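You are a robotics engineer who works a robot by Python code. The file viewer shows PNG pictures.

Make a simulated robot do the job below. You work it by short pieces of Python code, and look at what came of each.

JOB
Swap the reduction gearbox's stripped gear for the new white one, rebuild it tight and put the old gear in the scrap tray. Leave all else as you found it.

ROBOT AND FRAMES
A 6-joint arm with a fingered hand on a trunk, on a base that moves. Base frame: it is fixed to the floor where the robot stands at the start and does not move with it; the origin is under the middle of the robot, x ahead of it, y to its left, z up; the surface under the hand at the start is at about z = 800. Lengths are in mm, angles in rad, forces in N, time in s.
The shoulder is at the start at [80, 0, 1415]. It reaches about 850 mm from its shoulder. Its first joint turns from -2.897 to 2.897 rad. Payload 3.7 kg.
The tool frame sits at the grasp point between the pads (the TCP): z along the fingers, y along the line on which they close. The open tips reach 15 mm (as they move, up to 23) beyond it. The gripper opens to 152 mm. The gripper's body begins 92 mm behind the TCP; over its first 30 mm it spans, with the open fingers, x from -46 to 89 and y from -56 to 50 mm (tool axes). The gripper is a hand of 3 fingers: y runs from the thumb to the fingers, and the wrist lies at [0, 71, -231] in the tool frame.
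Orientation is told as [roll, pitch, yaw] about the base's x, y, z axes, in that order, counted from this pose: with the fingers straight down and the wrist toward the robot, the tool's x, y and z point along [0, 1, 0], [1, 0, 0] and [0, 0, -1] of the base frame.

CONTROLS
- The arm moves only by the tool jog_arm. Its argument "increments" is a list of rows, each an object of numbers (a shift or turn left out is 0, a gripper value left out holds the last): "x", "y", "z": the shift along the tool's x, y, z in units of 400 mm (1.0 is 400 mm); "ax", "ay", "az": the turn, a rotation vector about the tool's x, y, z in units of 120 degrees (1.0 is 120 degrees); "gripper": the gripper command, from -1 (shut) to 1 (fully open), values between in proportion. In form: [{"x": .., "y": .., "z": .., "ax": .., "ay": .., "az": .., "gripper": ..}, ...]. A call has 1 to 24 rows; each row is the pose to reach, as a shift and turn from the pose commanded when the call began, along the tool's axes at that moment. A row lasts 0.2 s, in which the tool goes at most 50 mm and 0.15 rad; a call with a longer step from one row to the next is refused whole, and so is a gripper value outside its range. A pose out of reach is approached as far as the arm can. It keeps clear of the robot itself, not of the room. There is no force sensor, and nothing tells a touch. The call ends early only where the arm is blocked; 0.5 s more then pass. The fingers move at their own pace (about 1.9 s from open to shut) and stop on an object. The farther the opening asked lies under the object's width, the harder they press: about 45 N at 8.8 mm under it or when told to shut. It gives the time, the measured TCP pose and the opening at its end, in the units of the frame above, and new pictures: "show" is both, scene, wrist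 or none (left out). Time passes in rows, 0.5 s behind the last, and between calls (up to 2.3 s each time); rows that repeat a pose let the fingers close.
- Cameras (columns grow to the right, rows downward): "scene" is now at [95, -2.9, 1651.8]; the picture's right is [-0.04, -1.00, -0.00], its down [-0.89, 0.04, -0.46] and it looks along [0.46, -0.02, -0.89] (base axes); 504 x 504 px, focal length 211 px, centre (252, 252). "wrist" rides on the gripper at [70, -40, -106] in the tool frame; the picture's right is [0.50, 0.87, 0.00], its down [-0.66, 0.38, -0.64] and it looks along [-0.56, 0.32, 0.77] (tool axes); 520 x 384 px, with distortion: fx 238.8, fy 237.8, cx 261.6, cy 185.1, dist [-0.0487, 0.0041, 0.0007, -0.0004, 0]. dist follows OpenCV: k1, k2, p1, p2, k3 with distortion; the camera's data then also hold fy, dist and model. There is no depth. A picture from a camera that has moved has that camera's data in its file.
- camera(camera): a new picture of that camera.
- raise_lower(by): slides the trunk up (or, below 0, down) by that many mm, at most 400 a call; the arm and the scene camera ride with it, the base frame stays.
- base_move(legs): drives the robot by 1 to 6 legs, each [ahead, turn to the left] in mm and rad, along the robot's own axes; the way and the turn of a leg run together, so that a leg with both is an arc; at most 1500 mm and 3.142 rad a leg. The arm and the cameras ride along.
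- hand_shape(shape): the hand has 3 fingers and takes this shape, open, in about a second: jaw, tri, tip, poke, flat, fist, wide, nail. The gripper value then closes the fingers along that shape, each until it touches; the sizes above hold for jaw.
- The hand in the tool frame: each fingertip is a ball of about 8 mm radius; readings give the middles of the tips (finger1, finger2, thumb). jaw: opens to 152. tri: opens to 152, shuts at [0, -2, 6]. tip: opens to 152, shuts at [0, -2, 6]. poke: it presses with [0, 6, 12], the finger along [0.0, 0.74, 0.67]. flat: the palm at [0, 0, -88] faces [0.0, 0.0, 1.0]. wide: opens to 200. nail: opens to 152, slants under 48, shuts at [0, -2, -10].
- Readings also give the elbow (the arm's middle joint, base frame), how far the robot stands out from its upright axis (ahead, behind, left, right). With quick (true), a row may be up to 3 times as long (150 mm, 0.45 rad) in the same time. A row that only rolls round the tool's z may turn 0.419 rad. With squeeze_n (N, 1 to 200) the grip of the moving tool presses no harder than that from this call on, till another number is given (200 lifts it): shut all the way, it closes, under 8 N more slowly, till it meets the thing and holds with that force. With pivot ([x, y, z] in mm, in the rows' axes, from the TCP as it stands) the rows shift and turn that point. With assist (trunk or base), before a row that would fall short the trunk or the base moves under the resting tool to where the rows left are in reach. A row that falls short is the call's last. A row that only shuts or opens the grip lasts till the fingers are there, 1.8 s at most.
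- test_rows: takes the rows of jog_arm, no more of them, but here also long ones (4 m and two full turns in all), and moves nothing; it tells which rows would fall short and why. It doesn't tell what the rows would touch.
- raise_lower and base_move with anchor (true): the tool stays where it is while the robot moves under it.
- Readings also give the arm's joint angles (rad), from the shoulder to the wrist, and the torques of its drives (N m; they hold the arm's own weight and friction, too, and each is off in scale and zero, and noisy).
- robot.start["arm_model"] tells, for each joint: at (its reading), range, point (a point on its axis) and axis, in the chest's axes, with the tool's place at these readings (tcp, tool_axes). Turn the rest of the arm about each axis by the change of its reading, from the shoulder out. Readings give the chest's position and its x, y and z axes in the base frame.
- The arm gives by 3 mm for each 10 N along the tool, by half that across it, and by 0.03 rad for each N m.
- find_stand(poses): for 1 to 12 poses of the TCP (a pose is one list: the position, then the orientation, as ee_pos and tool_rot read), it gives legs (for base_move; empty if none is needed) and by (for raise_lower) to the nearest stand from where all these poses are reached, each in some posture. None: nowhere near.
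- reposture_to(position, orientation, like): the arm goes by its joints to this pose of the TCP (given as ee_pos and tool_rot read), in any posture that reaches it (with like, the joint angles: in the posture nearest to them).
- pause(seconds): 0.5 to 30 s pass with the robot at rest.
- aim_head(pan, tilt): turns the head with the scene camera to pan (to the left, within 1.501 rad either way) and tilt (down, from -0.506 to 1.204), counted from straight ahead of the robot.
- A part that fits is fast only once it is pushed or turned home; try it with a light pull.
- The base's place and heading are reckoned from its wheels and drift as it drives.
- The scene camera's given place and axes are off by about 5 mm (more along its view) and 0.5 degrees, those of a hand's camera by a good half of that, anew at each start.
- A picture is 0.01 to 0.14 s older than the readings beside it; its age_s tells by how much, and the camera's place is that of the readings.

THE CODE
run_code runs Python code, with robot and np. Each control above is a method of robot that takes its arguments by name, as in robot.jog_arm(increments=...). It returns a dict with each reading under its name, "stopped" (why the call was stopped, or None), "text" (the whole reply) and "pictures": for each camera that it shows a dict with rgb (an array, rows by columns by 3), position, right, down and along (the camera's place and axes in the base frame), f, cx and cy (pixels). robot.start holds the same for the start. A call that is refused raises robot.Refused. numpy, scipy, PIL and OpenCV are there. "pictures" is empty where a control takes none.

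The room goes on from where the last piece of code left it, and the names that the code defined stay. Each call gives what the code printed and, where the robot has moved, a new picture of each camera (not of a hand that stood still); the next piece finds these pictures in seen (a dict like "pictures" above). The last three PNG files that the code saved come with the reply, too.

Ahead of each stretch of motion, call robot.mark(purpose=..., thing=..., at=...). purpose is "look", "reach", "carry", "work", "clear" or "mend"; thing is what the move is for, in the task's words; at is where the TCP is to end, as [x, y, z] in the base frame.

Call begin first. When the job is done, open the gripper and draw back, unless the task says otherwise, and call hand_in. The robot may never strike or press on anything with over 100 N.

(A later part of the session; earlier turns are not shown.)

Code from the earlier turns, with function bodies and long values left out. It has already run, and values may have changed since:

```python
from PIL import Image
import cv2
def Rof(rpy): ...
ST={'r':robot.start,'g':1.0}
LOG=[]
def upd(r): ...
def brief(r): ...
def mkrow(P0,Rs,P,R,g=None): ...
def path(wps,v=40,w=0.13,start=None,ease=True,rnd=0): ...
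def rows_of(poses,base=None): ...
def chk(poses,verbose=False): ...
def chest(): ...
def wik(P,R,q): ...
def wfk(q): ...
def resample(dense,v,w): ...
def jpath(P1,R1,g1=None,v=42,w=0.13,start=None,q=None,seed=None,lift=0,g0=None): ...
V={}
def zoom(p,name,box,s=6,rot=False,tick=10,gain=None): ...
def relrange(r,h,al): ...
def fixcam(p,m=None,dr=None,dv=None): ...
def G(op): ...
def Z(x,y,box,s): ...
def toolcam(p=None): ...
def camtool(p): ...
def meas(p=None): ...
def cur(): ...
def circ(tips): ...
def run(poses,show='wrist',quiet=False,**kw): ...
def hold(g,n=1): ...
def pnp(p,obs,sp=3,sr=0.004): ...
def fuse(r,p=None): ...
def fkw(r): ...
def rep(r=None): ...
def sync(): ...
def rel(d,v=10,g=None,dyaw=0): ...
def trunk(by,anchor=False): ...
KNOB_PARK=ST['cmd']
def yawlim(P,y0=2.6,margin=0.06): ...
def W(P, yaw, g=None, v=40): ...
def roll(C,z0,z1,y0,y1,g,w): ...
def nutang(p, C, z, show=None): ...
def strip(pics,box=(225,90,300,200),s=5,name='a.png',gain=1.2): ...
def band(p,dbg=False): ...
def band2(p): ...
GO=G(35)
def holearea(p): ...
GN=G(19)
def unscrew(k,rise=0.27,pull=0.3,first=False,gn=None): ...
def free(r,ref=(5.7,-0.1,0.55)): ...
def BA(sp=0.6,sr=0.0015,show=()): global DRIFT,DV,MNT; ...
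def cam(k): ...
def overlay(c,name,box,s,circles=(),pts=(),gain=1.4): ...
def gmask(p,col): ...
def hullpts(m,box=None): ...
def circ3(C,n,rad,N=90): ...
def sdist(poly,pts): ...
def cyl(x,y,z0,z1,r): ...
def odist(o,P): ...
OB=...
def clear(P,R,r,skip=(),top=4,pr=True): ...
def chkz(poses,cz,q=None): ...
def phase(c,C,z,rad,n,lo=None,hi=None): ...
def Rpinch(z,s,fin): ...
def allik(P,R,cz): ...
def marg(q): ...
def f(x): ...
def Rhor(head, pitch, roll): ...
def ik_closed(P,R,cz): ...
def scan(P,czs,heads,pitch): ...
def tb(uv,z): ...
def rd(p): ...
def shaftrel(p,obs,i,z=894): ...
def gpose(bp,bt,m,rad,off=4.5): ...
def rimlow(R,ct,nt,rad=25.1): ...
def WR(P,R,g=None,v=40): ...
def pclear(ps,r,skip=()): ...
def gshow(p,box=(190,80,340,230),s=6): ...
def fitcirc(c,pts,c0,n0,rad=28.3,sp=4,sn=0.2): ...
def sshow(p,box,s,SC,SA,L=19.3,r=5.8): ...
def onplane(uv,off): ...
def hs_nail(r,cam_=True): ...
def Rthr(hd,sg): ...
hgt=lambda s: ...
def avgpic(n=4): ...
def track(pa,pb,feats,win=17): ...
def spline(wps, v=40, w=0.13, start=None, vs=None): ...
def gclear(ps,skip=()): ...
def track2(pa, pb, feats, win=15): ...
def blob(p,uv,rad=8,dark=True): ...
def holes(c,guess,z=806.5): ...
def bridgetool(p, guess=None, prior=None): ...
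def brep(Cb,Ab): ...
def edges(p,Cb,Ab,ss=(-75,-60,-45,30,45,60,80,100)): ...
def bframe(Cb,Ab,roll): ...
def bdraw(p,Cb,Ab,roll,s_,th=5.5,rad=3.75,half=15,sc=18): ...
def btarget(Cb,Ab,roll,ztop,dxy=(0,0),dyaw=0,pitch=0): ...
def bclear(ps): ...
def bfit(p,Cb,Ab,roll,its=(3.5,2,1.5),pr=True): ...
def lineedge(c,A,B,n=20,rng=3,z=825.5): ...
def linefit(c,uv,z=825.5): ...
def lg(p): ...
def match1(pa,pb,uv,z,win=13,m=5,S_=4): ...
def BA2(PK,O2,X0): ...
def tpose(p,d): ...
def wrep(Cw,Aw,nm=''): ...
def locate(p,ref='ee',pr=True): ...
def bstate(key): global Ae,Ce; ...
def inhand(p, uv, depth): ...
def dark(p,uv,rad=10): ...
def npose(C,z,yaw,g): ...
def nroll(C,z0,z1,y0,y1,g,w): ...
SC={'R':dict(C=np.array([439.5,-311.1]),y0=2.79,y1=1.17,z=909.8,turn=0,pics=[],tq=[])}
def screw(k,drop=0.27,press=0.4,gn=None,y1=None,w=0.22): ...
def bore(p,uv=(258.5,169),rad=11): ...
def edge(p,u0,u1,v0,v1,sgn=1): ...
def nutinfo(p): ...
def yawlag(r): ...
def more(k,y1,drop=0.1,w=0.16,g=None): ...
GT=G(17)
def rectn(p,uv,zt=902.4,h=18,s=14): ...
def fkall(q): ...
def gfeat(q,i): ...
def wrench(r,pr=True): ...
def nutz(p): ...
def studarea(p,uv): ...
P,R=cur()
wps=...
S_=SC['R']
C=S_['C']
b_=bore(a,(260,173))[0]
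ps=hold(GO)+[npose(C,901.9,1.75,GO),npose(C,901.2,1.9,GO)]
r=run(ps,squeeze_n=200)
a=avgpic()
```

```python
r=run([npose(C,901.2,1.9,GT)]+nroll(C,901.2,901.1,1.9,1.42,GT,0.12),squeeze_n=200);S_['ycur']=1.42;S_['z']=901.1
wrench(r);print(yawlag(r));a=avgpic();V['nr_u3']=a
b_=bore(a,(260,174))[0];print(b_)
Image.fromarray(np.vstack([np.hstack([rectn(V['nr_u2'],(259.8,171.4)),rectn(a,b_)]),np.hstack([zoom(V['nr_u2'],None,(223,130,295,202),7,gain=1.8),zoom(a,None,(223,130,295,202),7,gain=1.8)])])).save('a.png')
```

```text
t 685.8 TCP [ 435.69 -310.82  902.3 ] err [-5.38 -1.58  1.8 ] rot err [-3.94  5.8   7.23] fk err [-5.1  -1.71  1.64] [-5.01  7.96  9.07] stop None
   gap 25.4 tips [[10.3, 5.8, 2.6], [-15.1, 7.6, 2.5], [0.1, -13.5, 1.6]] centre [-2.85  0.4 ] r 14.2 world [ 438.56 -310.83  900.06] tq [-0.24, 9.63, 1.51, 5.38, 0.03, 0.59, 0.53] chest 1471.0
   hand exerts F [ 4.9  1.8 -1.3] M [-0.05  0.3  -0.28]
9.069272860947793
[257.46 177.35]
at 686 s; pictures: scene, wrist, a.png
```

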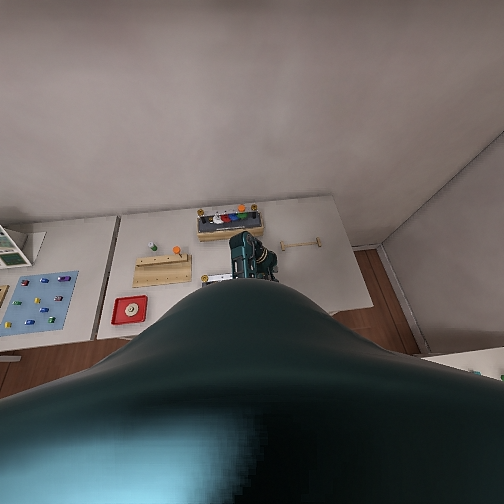

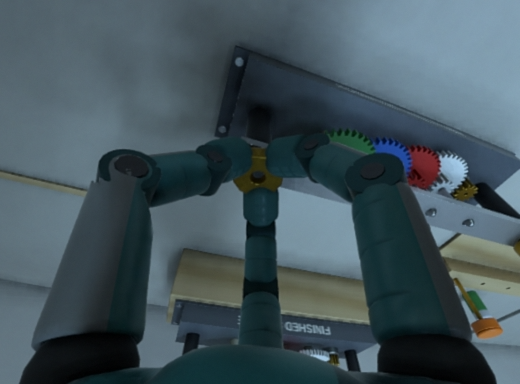

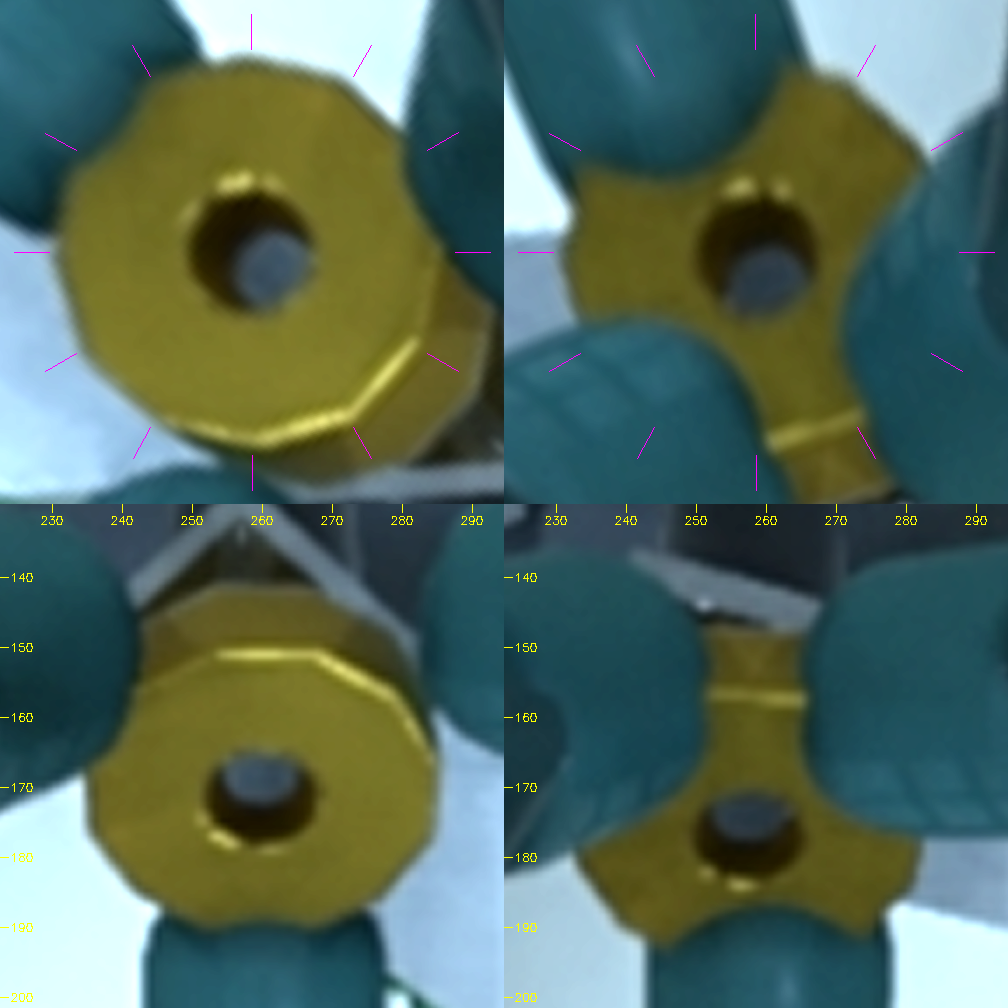

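```python
print(r['text'])
for r_ in LOG[-16:]:
    if 'fingertips' in r_:
        c_,rad=circ(r_['fingertips']);print(r_['time_s'],r_['ee_pos'],'gap',r_['finger_gap'],'r',round(rad,1),'z',np.round(np.array(r_['fingertips'])[:,2],1),'c',c_)
Image.fromarray(np.vstack([zoom(V[k],None,(60,100,460,260),3,gain=1.6) for k in ('nl12','nr_u3')])).save('a.png')
Image.fromarray(np.vstack([zoom(V[k],None,(60,100,460,260),3,gain=1.6) for k in ('nr_u0','nr_u2')])).save('b.png')
```

```text
time_s: 685.8
ee_pos: [435.7, -311.0, 902.1]
tool_rot: [0.004, 0.002, 1.43]
finger_gap: 25.4
shape: jaw
fingertips: [[10.3, 5.8, 2.6], [-15.1, 7.6, 2.5], [0.1, -13.5, 1.6]]
joint angles: [-0.038, 0.12, 0.0, 1.569, -0.705, -1.777, -1.517]
joint torques: [-0.24, 9.63, 1.51, 5.38, 0.03, 0.59, 0.53]
elbow: [184.8, -246.9, 1133.6]
joints allow a turn about the tool's z of: [0.349, -1.396]
trunk travel left (down, up): [-831.0, 9.0]
robot x, y, heading: [26.2, -251.5, -0.005]
stands out: [471.0, 268.0, 304.0, 304.0]
chest position: [26.9, -252.9, 1471.0]
chest axes: [[1.0, -0.0053, 0.0007], [0.0053, 1.0, 0.0005], [-0.0007, -0.0005, 1.0]]
head pan, tilt: [-0.04, 1.094]
647.0 [427.9, -77.9, 906.6] gap 25.4 r 17.9 z [5.6 4.6 5.1] c [1.11 1.35]
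652.1 [425.6, -79.4, 905.8] gap 26.4 r 17.6 z [5.6 4.4 2.8] c [1.32 1.53]
656.6 [424.6, -78.3, 905.0] gap 25.2 r 18.4 z [5.2 3.2 4.5] c [0.5  1.33]
661.6 [424.9, -78.0, 904.7] gap 25.1 r 18.7 z [5.2 3.2 4. ] c [0.91 1.63]
666.1 [426.4, -77.7, 904.9] gap 26.6 r 18.1 z [5.2 4.1 4.3] c [1.7  1.31]
667.6 [425.7, -79.1, 904.6] gap 26.6 r 17.9 z [5.2 4.1 3.3] c [1.67 1.8 ]
671.4 [424.2, -80.2, 904.8] gap 25.7 r 17.9 z [3.7 5.1 3.3] c [-2.93  1.33]
672.1 [424.3, -80.3, 904.7] gap 25.4 r 17.4 z [3.7 3.3 3.9] c [-2.58  1.92]
673.1 [423.9, -79.8, 903.7] gap 25.4 r 17.7 z [3.7 4.6 3.9] c [-2.96  2.15]
673.9 [422.7, -80.8, 904.8] gap 25.4 r 17.6 z [4.3 4.6 4. ] c [-3.49  1.43]
675.0 [421.8, -80.4, 904.9] gap 25.7 r 18.0 z [4.3 4.1 4. ] c [-4.1   1.76]
676.5 [424.2, -78.5, 905.9] gap 34.8 r 21.3 z [5.4 4.8 4.1] c [-1.71  0.93]
679.2 [440.3, -309.8, 906.2] gap 34.5 r 26.1 z [6.4 6.2 6.2] c [-0.08 -0.47]
681.7 [441.6, -314.3, 904.4] gap 23.6 r 15.5 z [4.8 3.1 3. ] c [2.52 1.91]
684.3 [438.4, -312.4, 902.7] gap 34.2 r 20.8 z [4.6 3.2 3.7] c [1.59 1.29]
685.8 [435.7, -311.0, 902.1] gap 25.4 r 14.2 z [2.6 2.5 1.6] c [-2.85  0.4 ]
at 686 s; pictures: a.png, b.png
```

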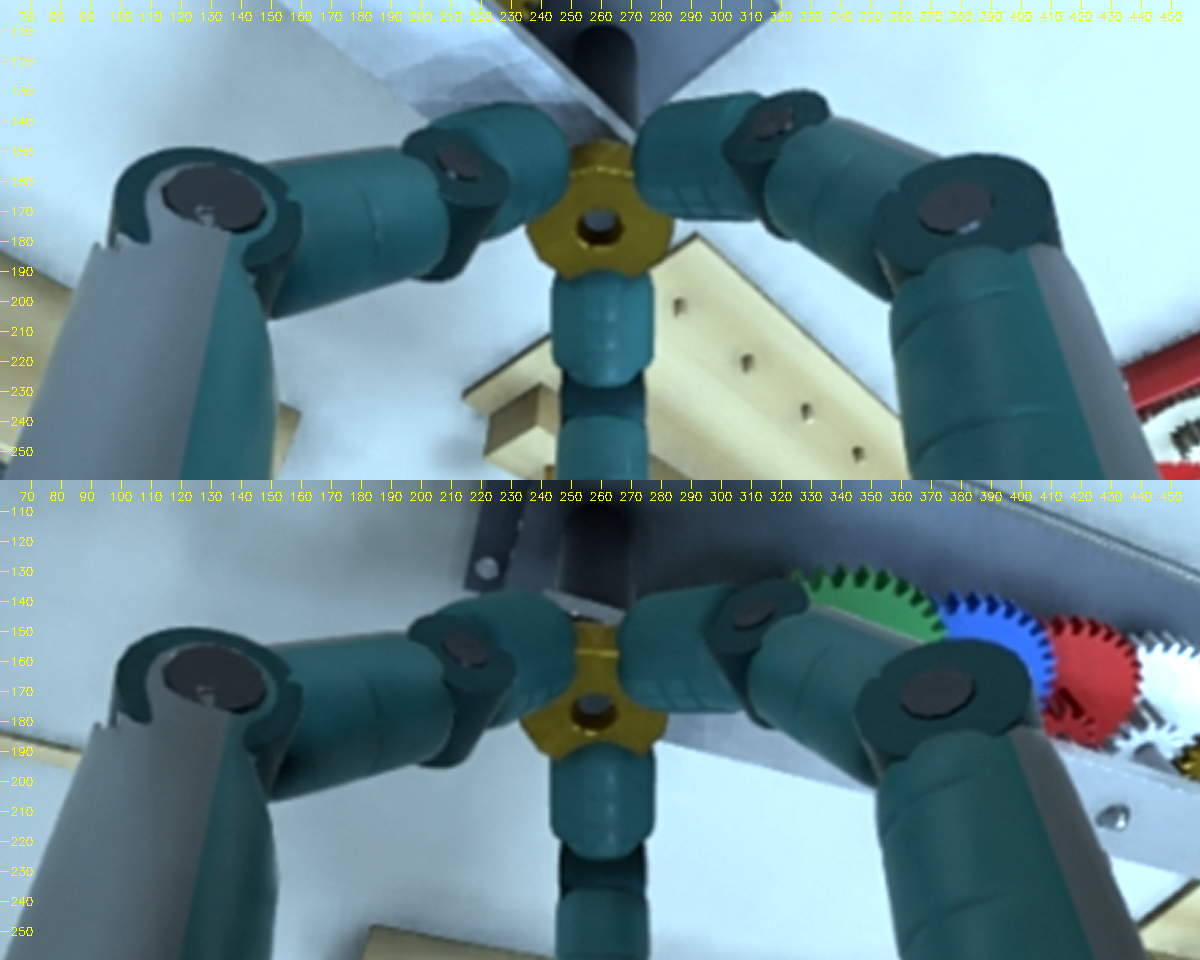

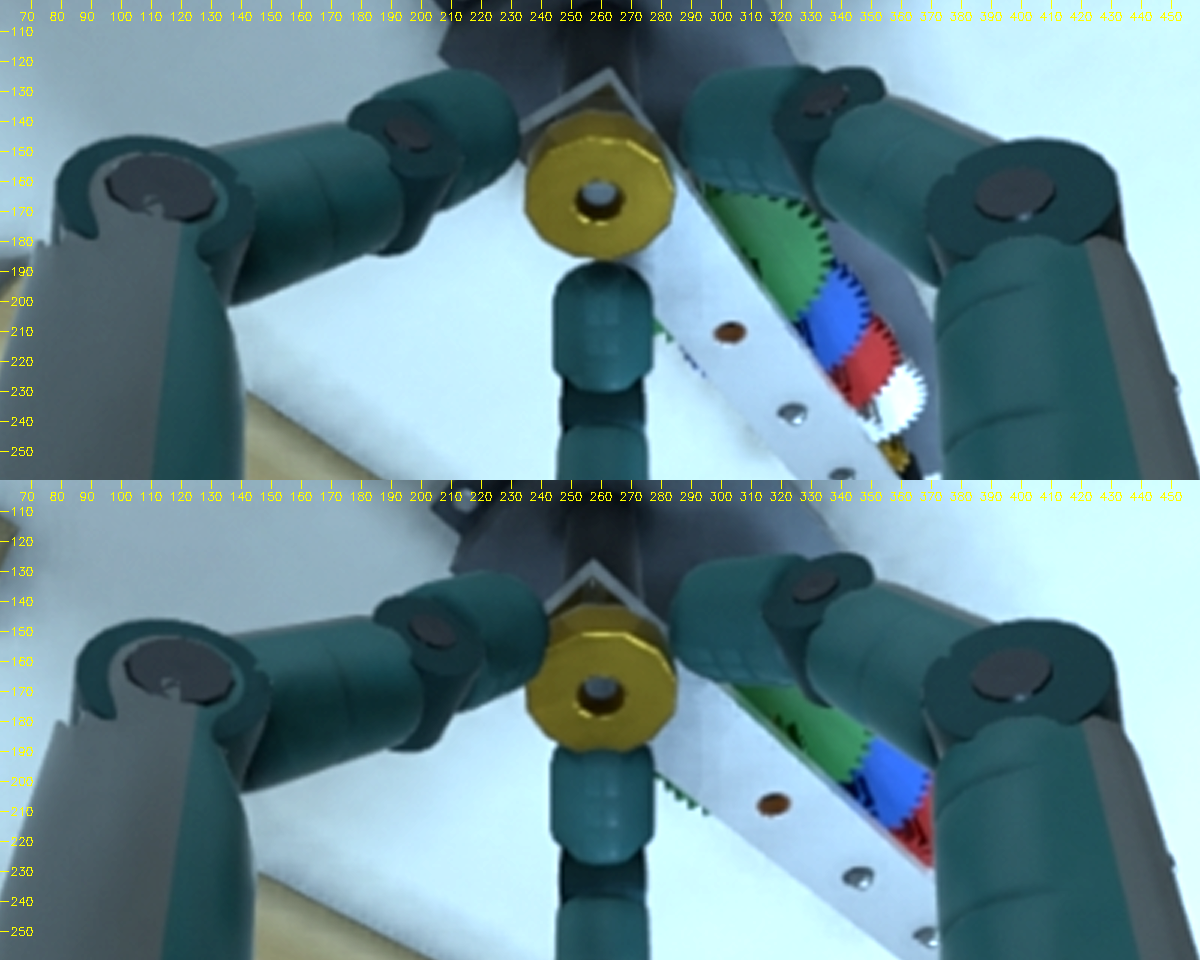

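```python
ps=nroll(C,901.1,901.0,1.42,1.13,GT,0.1);print(chk(ps)[:2])
r=run(ps,squeeze_n=200);S_['ycur']=1.13;S_['z']=901.0
wrench(r);print(yawlag(r));a=avgpic();V['nr_u4']=a
b_=bore(a,(258,177))[0];print(b_)
Image.fromarray(np.vstack([np.hstack([rectn(V['nr_u3'],(257.5,177.2)),rectn(a,b_)]),np.hstack([zoom(V['nr_u3'],None,(223,130,295,202),7,gain=1.8),zoom(a,None,(223,130,295,202),7,gain=1.8)])])).save('a.png')
```

```text
([], np.float64(0.1))
t 687.0 TCP [ 434.91 -310.92  902.18] err [-6.14 -1.81  1.78] rot err [-1.84  8.98  6.96] fk err [-5.44 -1.89  1.88] [-0.4  11.05  8.69] stop None
   gap 25.9 tips [[8.9, 5.5, 3.0], [-15.9, 9.4, 3.6], [-0.2, -12.1, 0.1]] centre [-4.47  1.26] r 14.0 world [ 439.49 -311.64  899.92] tq [-0.08, 11.35, 0.95, 5.99, -0.83, 0.96, 0.78] chest 1470.6
   hand exerts F [ 6.1  0.2 -0.3] M [-0.61  0.14 -0.15]
8.686274773845009
[258.32 178.08]
at 687 s; pictures: scene, wrist, a.png
```

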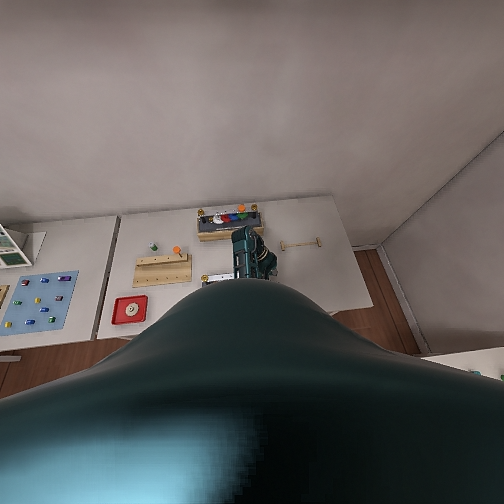

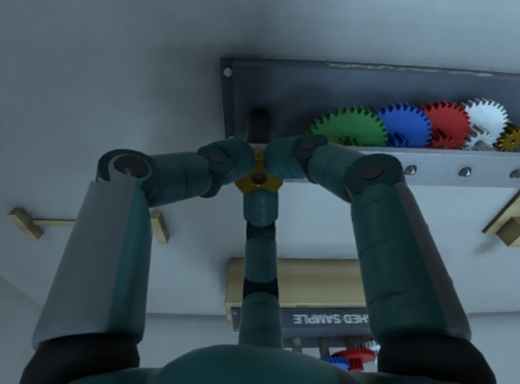

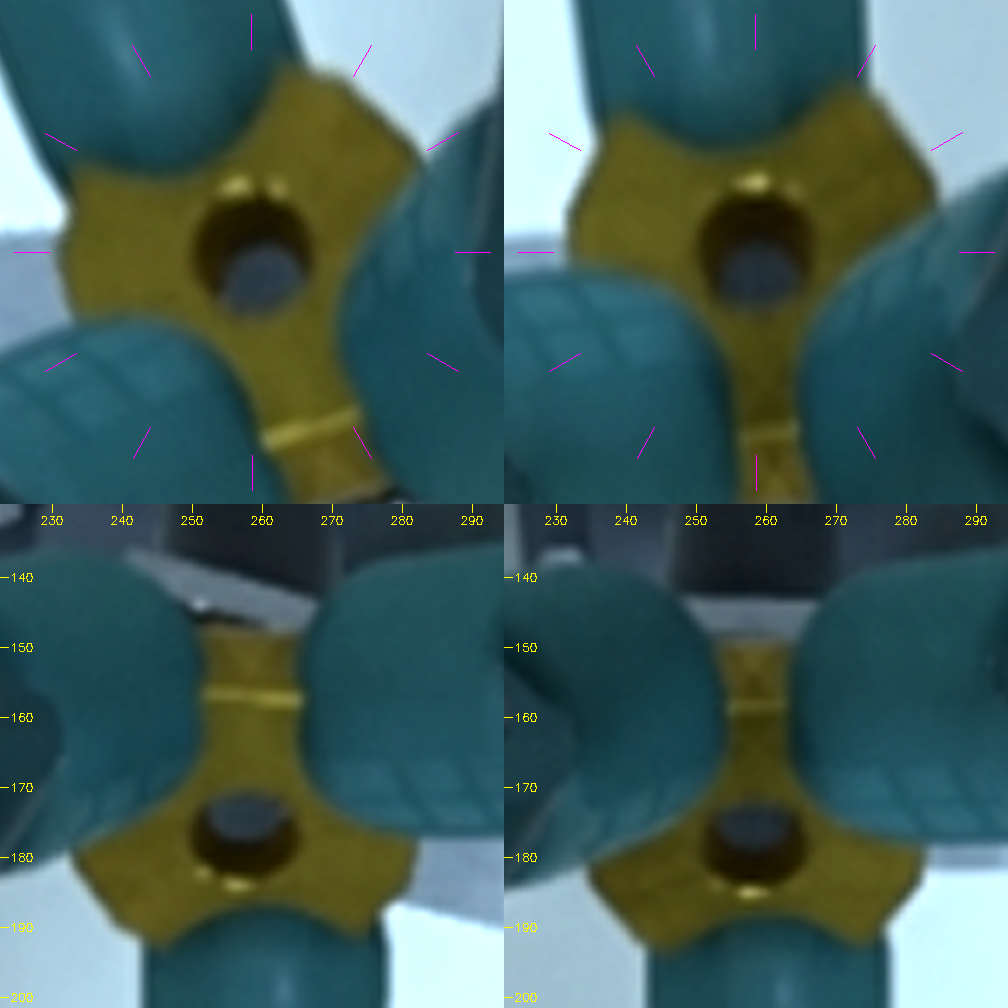

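```python
ps=[npose(C,902.3,1.13,GT),npose(C,902.3,1.13,GO),npose(C,903.3,1.2,GO),npose(C,904.0,1.3,GO),npose(C,904.0,1.58,GO),npose(C,904.0,1.86,GO),npose(C,903.6,2.15,GO)]
r=run(ps,squeeze_n=200);wrench(r);a=avgpic();V['nr_u5']=a;b_=bore(a,(259,168))[0];print(b_,r['ee_pos'])
Image.fromarray(np.hstack([rectn(a,b_),zoom(a,None,(223,130,295,202),7,gain=1.8)])).save('a.png')
```

```text
t 689.4 TCP [ 437.17 -312.67  905.7 ] err [-4.11 -3.19  2.7 ] rot err [-8.2   5.93  0.7 ] fk err [-4.26 -2.68  2.48] [-12.01   8.74   3.43] stop None
   gap 34.1 tips [[14.2, 7.8, 3.6], [-19.0, 10.8, 4.5], [0.4, -17.5, 1.3]] centre [-3.16  0.86] r 18.7 world [ 439.33 -310.24  902.54] tq [-0.2, 6.83, 0.96, 5.92, 0.17, 1.11, 0.29] chest 1470.7
   hand exerts F [ 2.9  0.8 -1.3] M [ 0.28 -0.07  0.24]
[259.08 168.06] [436.8, -312.8, 905.5]
at 689 s; pictures: scene, wrist, a.png
```

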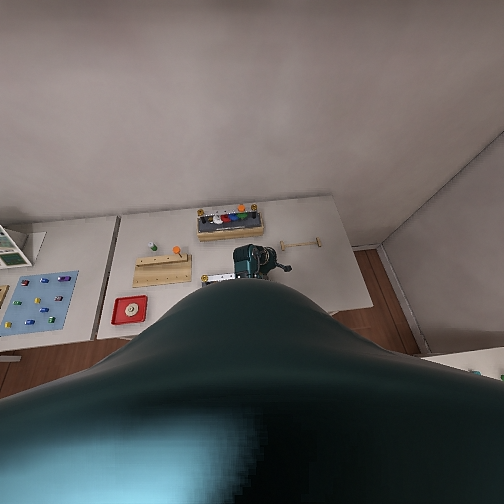

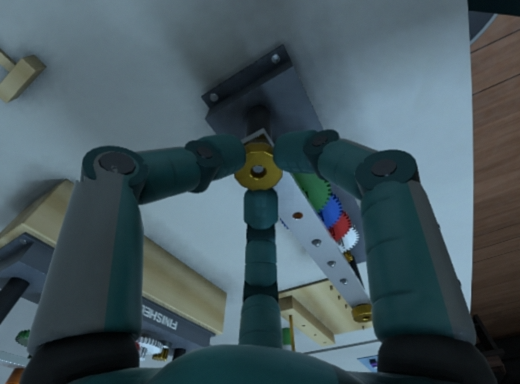

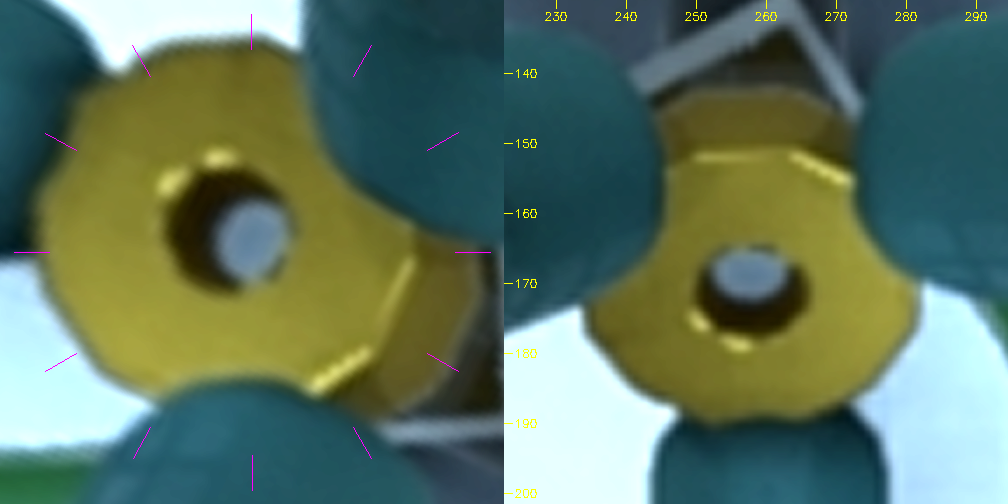

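```python
robot.mark(purpose='mend',thing='right nut',at=[439.3,-311.0,904.5])
r=run(hold(G(44)),squeeze_n=200);wrench(r);a=avgpic();V['nr_u6']=a;print(r['ee_pos'])
Image.fromarray(np.hstack([zoom(V['nr_u0'],None,(200,90,320,230),6,gain=1.6),zoom(a,None,(200,90,320,230),6,gain=1.6)])).save('a.png')
```

```text
t 690.3 TCP [ 439.02 -310.93  905.4 ] err [-2.26 -1.45  2.4 ] rot err [-7.58  4.05 -2.35] fk err [-3.   -1.85  3.11] [-7.57  4.97 -1.6 ] stop None
   gap 44.6 tips [[26.3, 14.9, 6.0], [-26.2, 15.5, 6.4], [-0.2, -31.0, 6.0]] centre [-0.13 -0.44] r 30.6 world [ 439.36 -311.26  899.26] tq [0.67, 5.9, 0.94, 5.42, -0.43, 0.21, 0.12] chest 1471.4
   hand exerts F [ 0.5 -0.5 -0. ] M [ 0.13  0.17 -0.12]
[438.8, -311.7, 905.5]
at 690 s; pictures: scene, wrist, a.png
```

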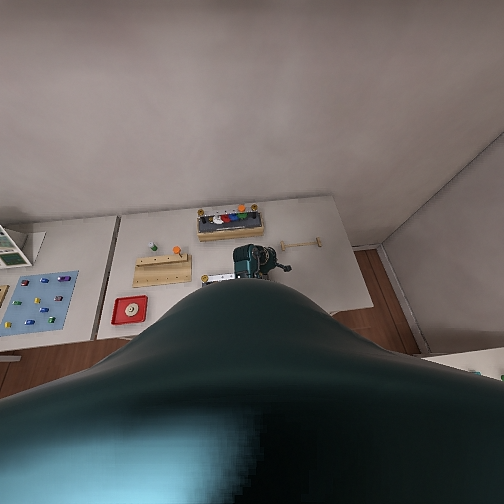

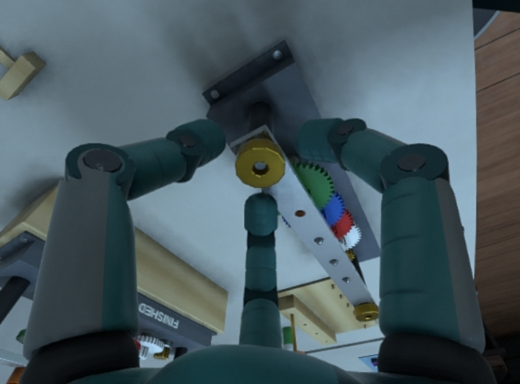

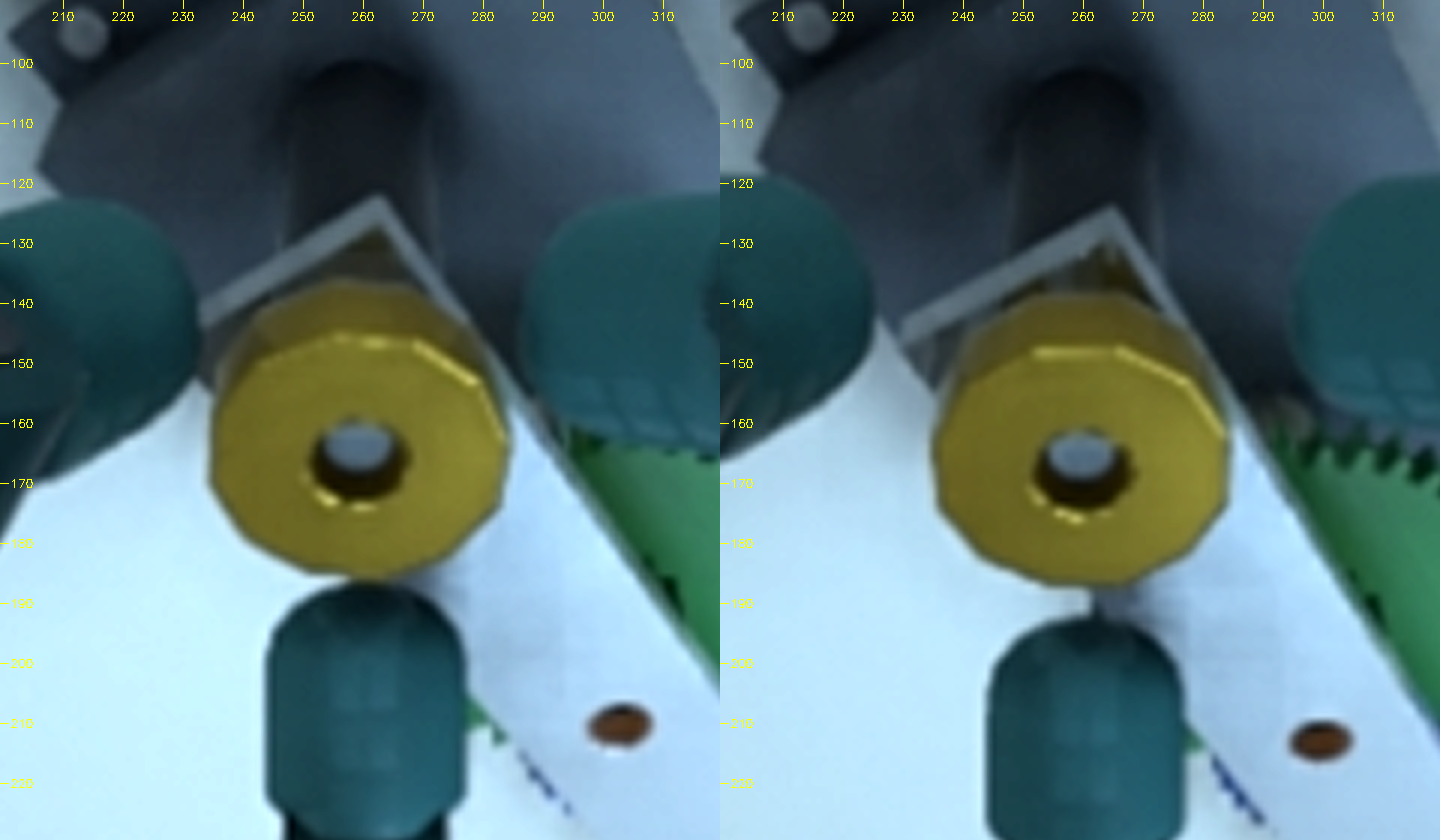

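```python
robot.mark(purpose='work',thing='right nut',at=[439.3,-311.0,904])
r=run([npose(C,902.2,2.15,G(38)),npose(C,902.2,2.15,GN)]+nroll(C,902.2,902.1,2.15,1.62,GN,0.18),squeeze_n=200);S_['ycur']=1.62;S_['z']=902.1
wrench(r);print(yawlag(r));a=avgpic();V['nr_u7']=a
b_=bore(a,(260,172))[0];print(b_)
Image.fromarray(np.vstack([np.hstack([rectn(V['nr_u6'],(259.8,168.2)),rectn(a,b_)]),np.hstack([zoom(V['nr_u6'],None,(223,130,295,202),7,gain=1.8),zoom(a,None,(223,130,295,202),7,gain=1.8)])])).save('a.png')
```

```text
t 692.5 TCP [ 436.73 -309.29  903.1 ] err [-4.38  0.03  1.6 ] rot err [-3.27  6.02 11.49] fk err [-4.22  0.02  1.22] [-2.03  8.07 13.66] stop None
   gap 29.0 tips [[12.8, 7.4, 2.6], [-15.0, 9.3, 3.2], [-0.8, -18.5, 2.9]] centre [-1.77 -1.47] r 17.1 world [ 438.58 -310.64  900.19] tq [1.96, 8.46, 1.25, 5.85, -1.66, 0.41, 0.7] chest 1470.4
   hand exerts F [ 2.9 -3.9  0.7] M [-0.19  0.   -0.51]
13.661895121116874
[254.76 172.01]
at 692 s; pictures: scene, wrist, a.png
```

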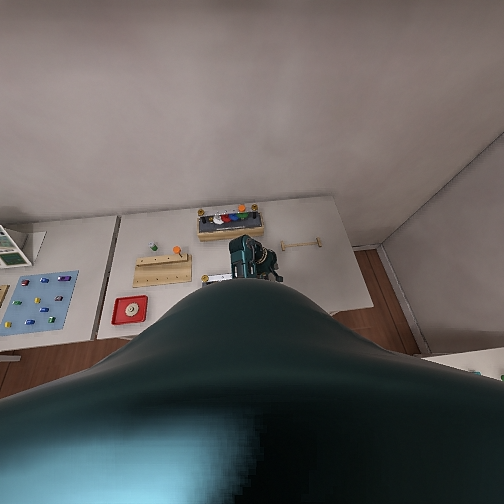

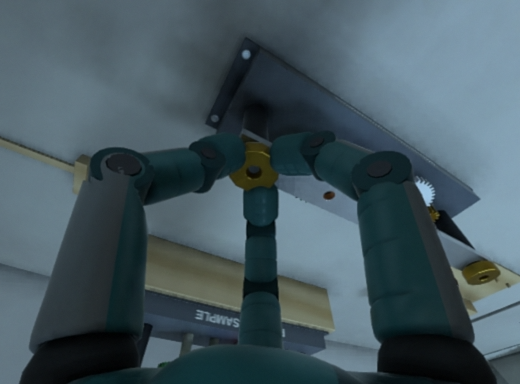

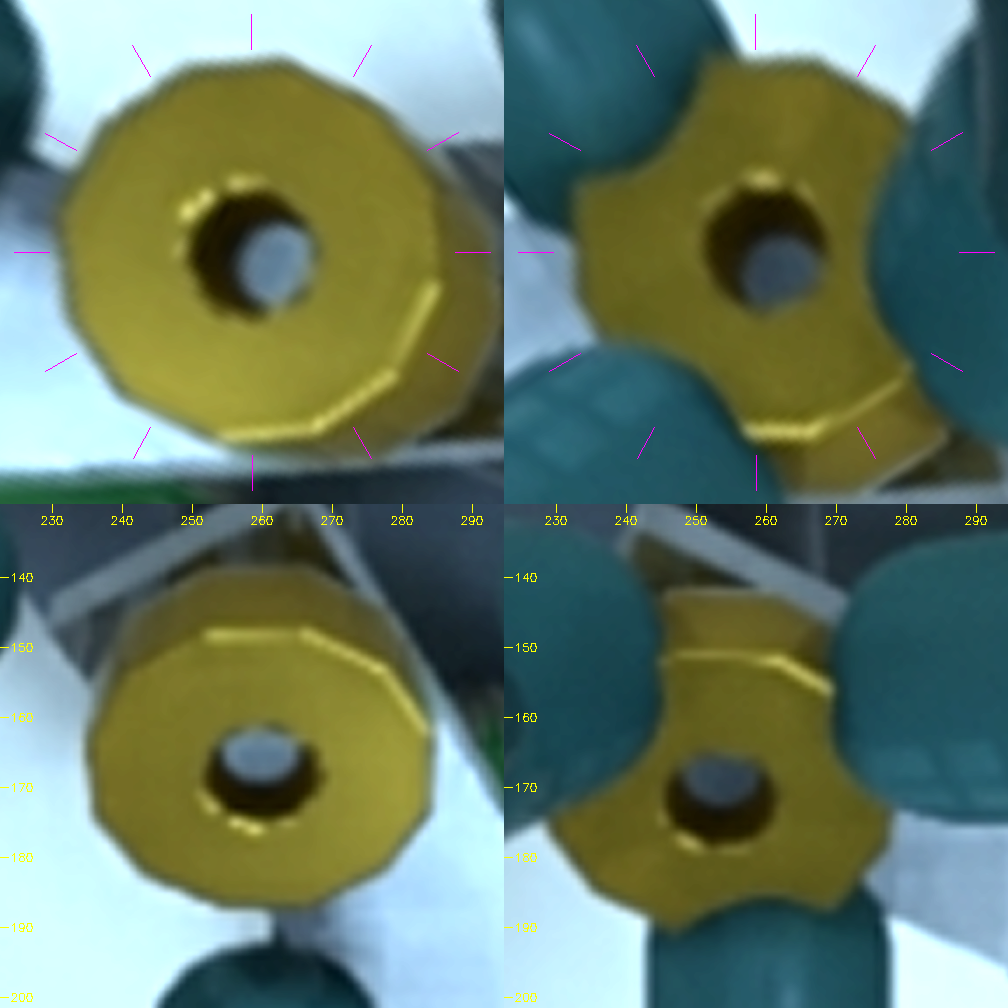

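```python
r=run(nroll(C,902.1,902.0,1.62,1.3,GN,0.11),squeeze_n=200);S_['ycur']=1.3;S_['z']=902.0
wrench(r);print(yawlag(r));a=avgpic();V['nr_u8']=a
b_=bore(a,(255,172))[0];print(b_)
Image.fromarray(np.vstack([np.hstack([rectn(V['nr_u7'],(253.7,171.6)),rectn(a,b_)]),np.hstack([zoom(V['nr_u7'],None,(223,130,295,202),7,gain=1.8),zoom(a,None,(223,130,295,202),7,gain=1.8)])])).save('a.png')
```

```text
t 693.6 TCP [ 438.94 -307.46  903.65] err [-2.12  1.72  2.25] rot err [-4.54  5.78 31.59] fk err [-2.12  1.06  2.41] [-2.84  5.88 31.08] stop None
   gap 29.3 tips [[13.0, 7.2, 2.5], [-13.9, 7.4, 3.7], [0.1, -19.5, 3.8]] centre [-0.52 -2.73] r 16.8 world [ 438.8  -310.25  900.32] tq [3.65, 7.42, 1.18, 4.39, -1.69, -0.74, 0.8] chest 1471.1
   hand exerts F [ 0.5 -6.7 -0.9] M [ 0.24  0.3  -1.  ]
31.077072300883565
[252.6  169.18]
at 694 s; pictures: scene, wrist, a.png
```

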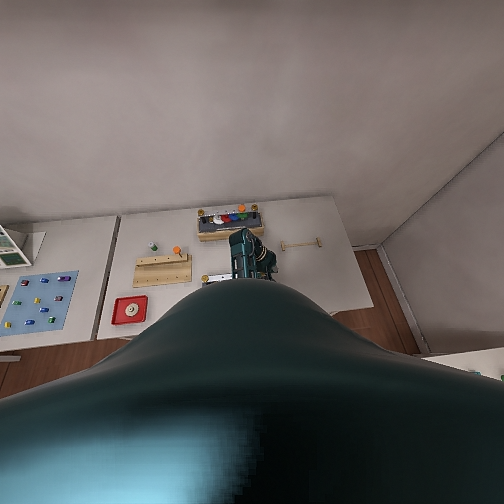

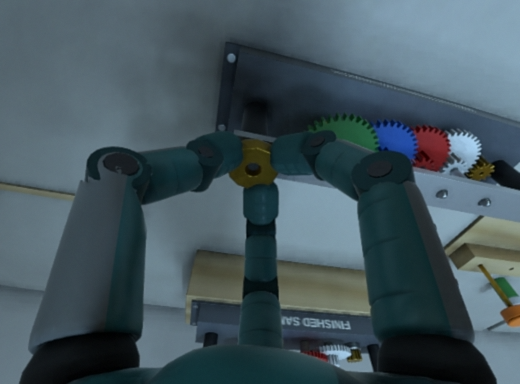

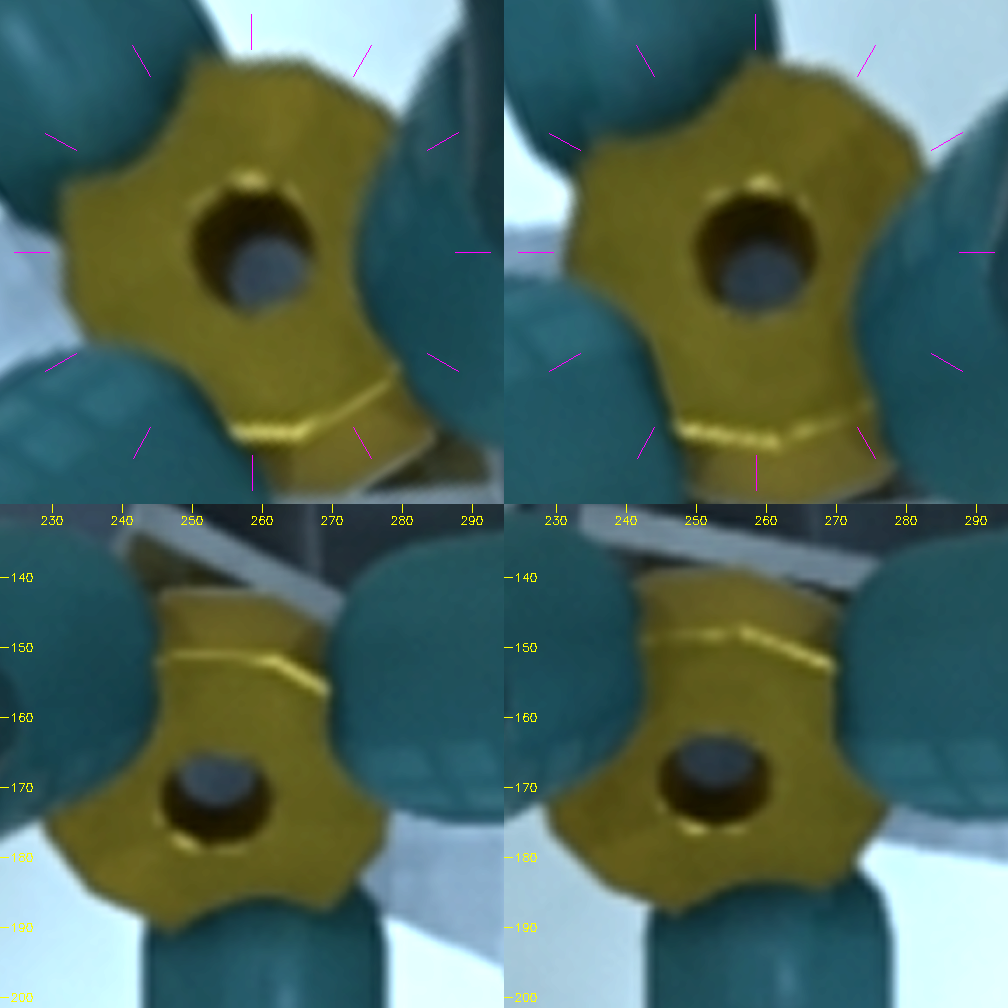

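```python
print(KNOB_PARK)
for i,r_ in enumerate(LOG[:16]):
    if 'ee_pos' in r_:
        c_,rad=circ(r_['fingertips']);print(i,r_['time_s'],r_['ee_pos'],r_['tool_rot'],'gap',r_['finger_gap'],'r',round(rad,1),c_,r_['chest position'][2],r_.get('shape'))
print([k for k in V][:14])
ims=[cv2.putText(np.clip(V[k]['rgb']*1.4,0,255).astype(np.uint8),k,(10,30),0,1,(255,255,0),2) for k in 'ijklmnopq']
Image.fromarray(np.vstack([np.hstack(ims[i:i+3]) for i in (0,3,6)])).save('a.png')
```

```text
(array([561.61,  50.42, 908.3 ]), array([[-0.04, -1.  , -0.  ],
       [-1.  ,  0.04, -0.  ],
       [ 0.  ,  0.  , -1.  ]]))
0 2.1 [457.6, -327.8, 999.6] [-0.014, -0.149, 0.984] gap 151.5 r 84.3 [-0.03  0.28] 1414.7 jaw
1 3.8 [391.6, -259.0, 1009.0] [-0.002, -0.002, 1.563] gap 151.5 r 84.3 [-0.03  0.28] 1414.7 jaw
2 5.2 [404.5, -255.9, 1000.0] [-0.004, -0.002, 2.162] gap 151.5 r 84.3 [-0.03  0.28] 1414.7 jaw
3 38.1 [437.0, -256.8, 951.6] [-0.005, -0.002, 2.164] gap 56.1 r 36.3 [-0.   -5.04] 1470.9 jaw
4 40.0 [432.9, -257.3, 908.0] [0.008, 0.0, 2.163] gap 43.6 r 30.2 [0.49 0.25] 1470.9 jaw
5 42.3 [435.5, -256.4, 909.0] [0.002, -0.002, 2.157] gap 27.2 r 19.4 [-1.26  0.82] 1470.9 jaw
6 43.5 [434.9, -257.9, 924.8] [0.0, -0.002, 2.157] gap 27.0 r 18.8 [-2.18  0.57] 1470.9 jaw
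7 45.3 [434.6, -256.2, 944.7] [0.0, 0.0, 2.157] gap 26.6 r 18.8 [-2.18  0.57] 1470.9 jaw
8 47.6 [433.4, -257.6, 994.3] [0.001, 0.0, 2.158] gap 26.6 r 18.8 [-2.18  0.57] 1470.9 jaw
9 50.1 [559.4, 48.1, 1010.4] [0.004, -0.001, 3.093] gap 27.0 r 18.9 [-2.3   0.64] 1470.9 jaw
10 52.6 [559.1, 46.3, 930.3] [0.002, -0.001, 3.093] gap 26.4 r 19.0 [-2.32  0.33] 1420.4 jaw
11 54.7 [563.1, 47.8, 914.7] [0.004, -0.001, 3.093] gap 26.6 r 18.8 [-2.01  0.16] 1420.4 jaw
12 55.8 [561.6, 47.9, 907.8] [0.004, -0.001, 3.093] gap 26.6 r 18.9 [-2.1   0.21] 1420.4 jaw
13 57.0 [561.5, 48.1, 907.9] [0.002, -0.001, 3.093] gap 43.1 r 29.7 [-0.31  2.38] 1420.4 jaw
14 60.8 [422.9, -80.4, 930.1] [0.003, 0.0, 1.919] gap 41.2 r 29.3 [-0.97  0.1 ] 1475.3 jaw
15 62.1 [425.2, -77.7, 907.3] [0.003, -0.001, 1.856] gap 41.2 r 29.3 [-0.97  0.1 ] 1475.2 jaw
['a', 'b', 'c', 'd', 'e', 'f', 'g', 'h', 'i', 'j', 'k', 'l', 'm', 'n']
at 694 s; pictures: a.png
```

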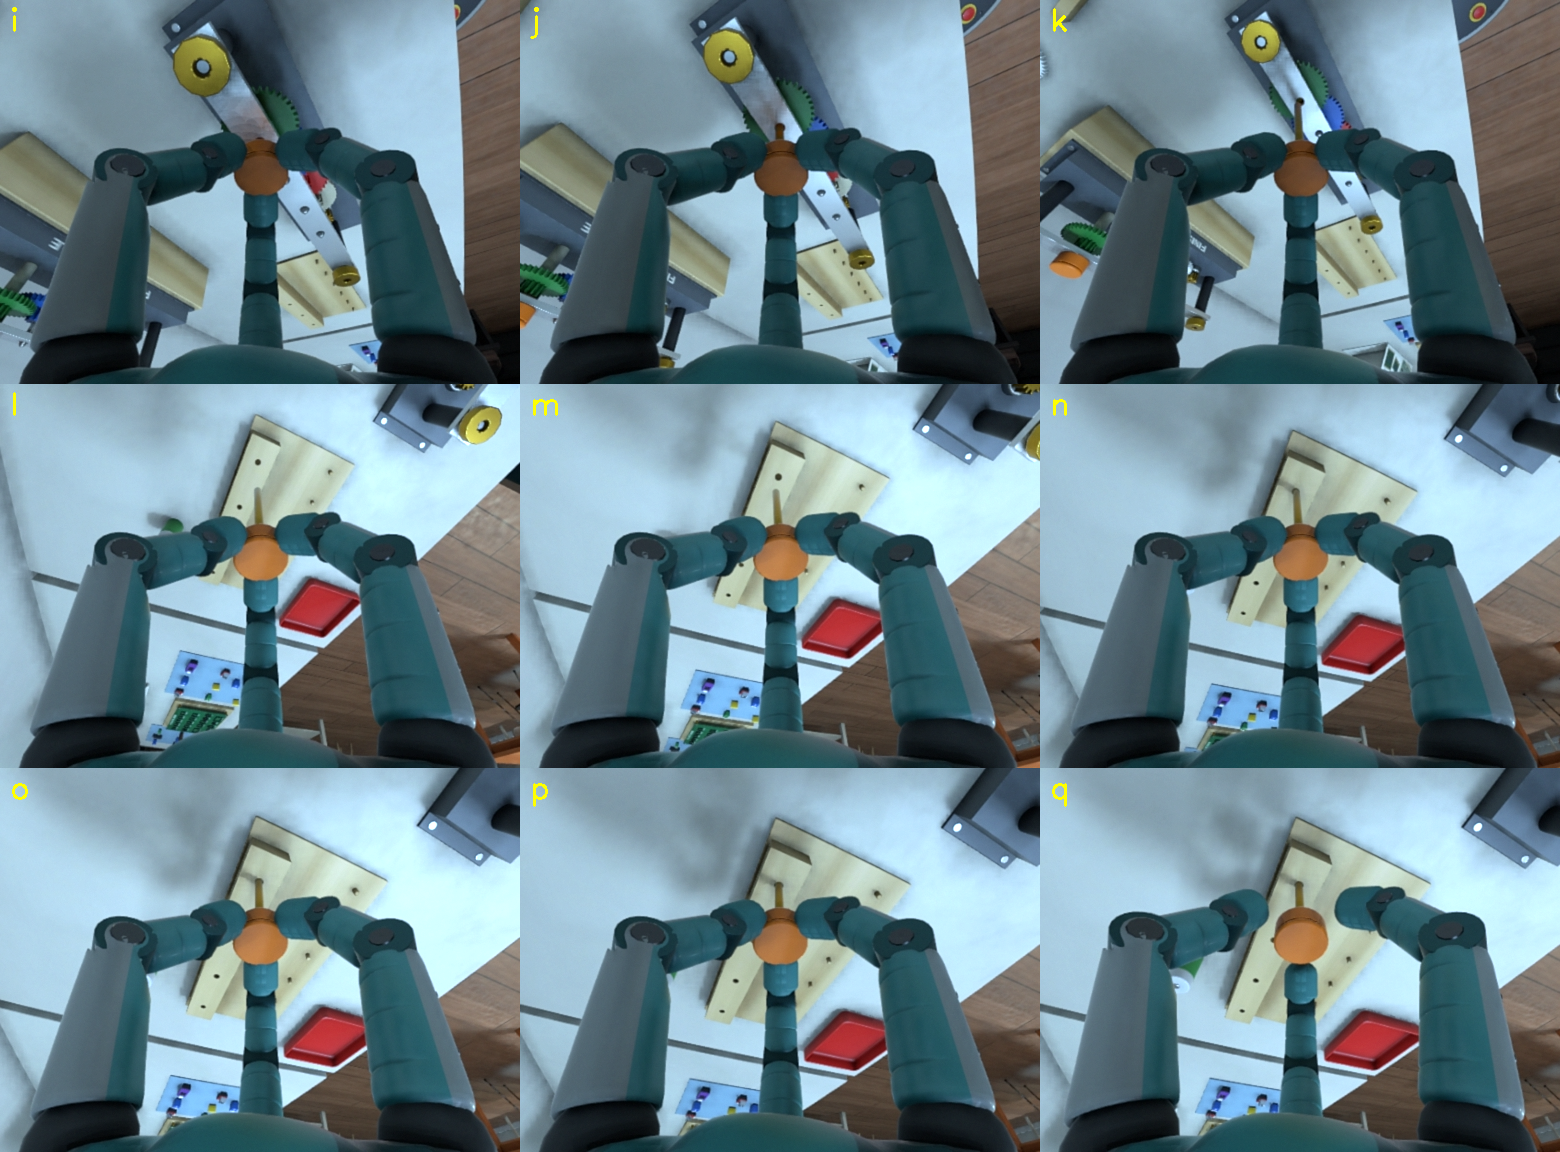

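```python
for cz in (1471,1445,1420):
    for yw in (2.2,2.5,2.8,3.1):
        print(cz,yw,[max([marg(q) for q in ik_closed(P_,Rof([0,0,yw]),cz)] or [None],key=lambda x:x or 0) for P_ in ([562,51,906],[562,51,945],[435.7,-255.4,1000],[435.7,-255.4,906])])
print([(k,np.round(camtool(V[k])[0]).tolist()) for k in 'abcdefgh' if 'dist' in V[k]])
Image.fromarray(np.hstack([zoom(V[k],None,(200,90,320,230),4,gain=1.6) for k in 'ghk'])).save('a.png')
```

```text
1471 2.2 [None, None, 0.29, 0.58]
1471 2.5 [None, None, 0.44, 0.69]
1471 2.8 [None, 0.72, 0.22, 0.33]
1471 3.1 [0.62, 0.72, None, None]
1445 2.2 [None, None, 0.21, 0.5]
1445 2.5 [None, 0.64, 0.35, 0.64]
1445 2.8 [0.63, 0.75, 0.19, 0.3]
1445 3.1 [0.75, 0.66, None, None]
1420 2.2 [None, 0.46, 0.13, 0.43]
1420 2.5 [0.55, 0.54, 0.26, 0.58]
1420 2.8 [0.8, 0.66, 0.17, 0.27]
1420 3.1 [0.69, 0.61, None, None]
[]
Traceback (most recent call last):
  File "code254", line 5, in <module>
    Image.fromarray(np.hstack([zoom(V[k],None,(200,90,320,230),4,gain=1.6) for k in 'ghk'])).save('a.png')
                               ~~~~^^^^^^^^^^^^^^^^^^^^^^^^^^^^^^^^^^^^^^^
  File "code9", line 3, in zoom
    a=p['rgb'] if isinstance(p,dict) else p
      ~^^^^^^^
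KeyError: 'rgb'
at 694 s; pictures: none, as the robot has not moved
```

```python
for yw in (3.0,3.1,3.2,3.3):
    R_=Rof([0,0,yw]);Wr=np.array([562,51,905])+R_@np.array([0,70.7,-230.6])-[107.6,-252,1471];print(yw,np.linalg.norm(Wr),[q.round(2) for q in ik_closed([562,51,905],R_,1471)])
print({k:(type(V[k]),list(V[k].keys())[:4]) for k in 'fgh'})
p4,p5=LOG[4]['pictures']['wrist'],LOG[5]['pictures']['wrist']
Image.fromarray(np.hstack([zoom(p,None,(200,70,320,230),4,gain=1.6) for p in (p4,p5,V['k'])])).save('a.png')
```

```text
3.0 598.5123453688715 [array([-0.69,  0.73,  0.  ,  0.58, -0.65, -0.9 , -2.01]), array([-0.69,  0.73,  0.  ,  0.58,  2.49,  0.9 ,  1.13])]
3.1 594.4450426073395 [array([-0.68,  0.69,  0.  ,  0.65, -0.59, -0.87, -2.15]), array([-0.68,  0.69,  0.  ,  0.65,  2.56,  0.87,  0.99])]
3.2 590.8776699644619 [array([-0.67,  0.66,  0.  ,  0.7 , -0.52, -0.83, -2.29]), array([-0.67,  0.66,  0.  ,  0.7 ,  2.63,  0.83,  0.85])]
3.3 587.8552659949898 [array([-0.65,  0.64,  0.  ,  0.75, -0.44, -0.8 , -2.44]), array([-0.65,  0.64,  0.  ,  0.75,  2.71,  0.8 ,  0.7 ])]
{'f': (<class 'dict'>, ['scene', 'wrist']), 'g': (<class 'dict'>, ['wrist']), 'h': (<class 'dict'>, ['wrist'])}
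at 694 s; pictures: a.png
```

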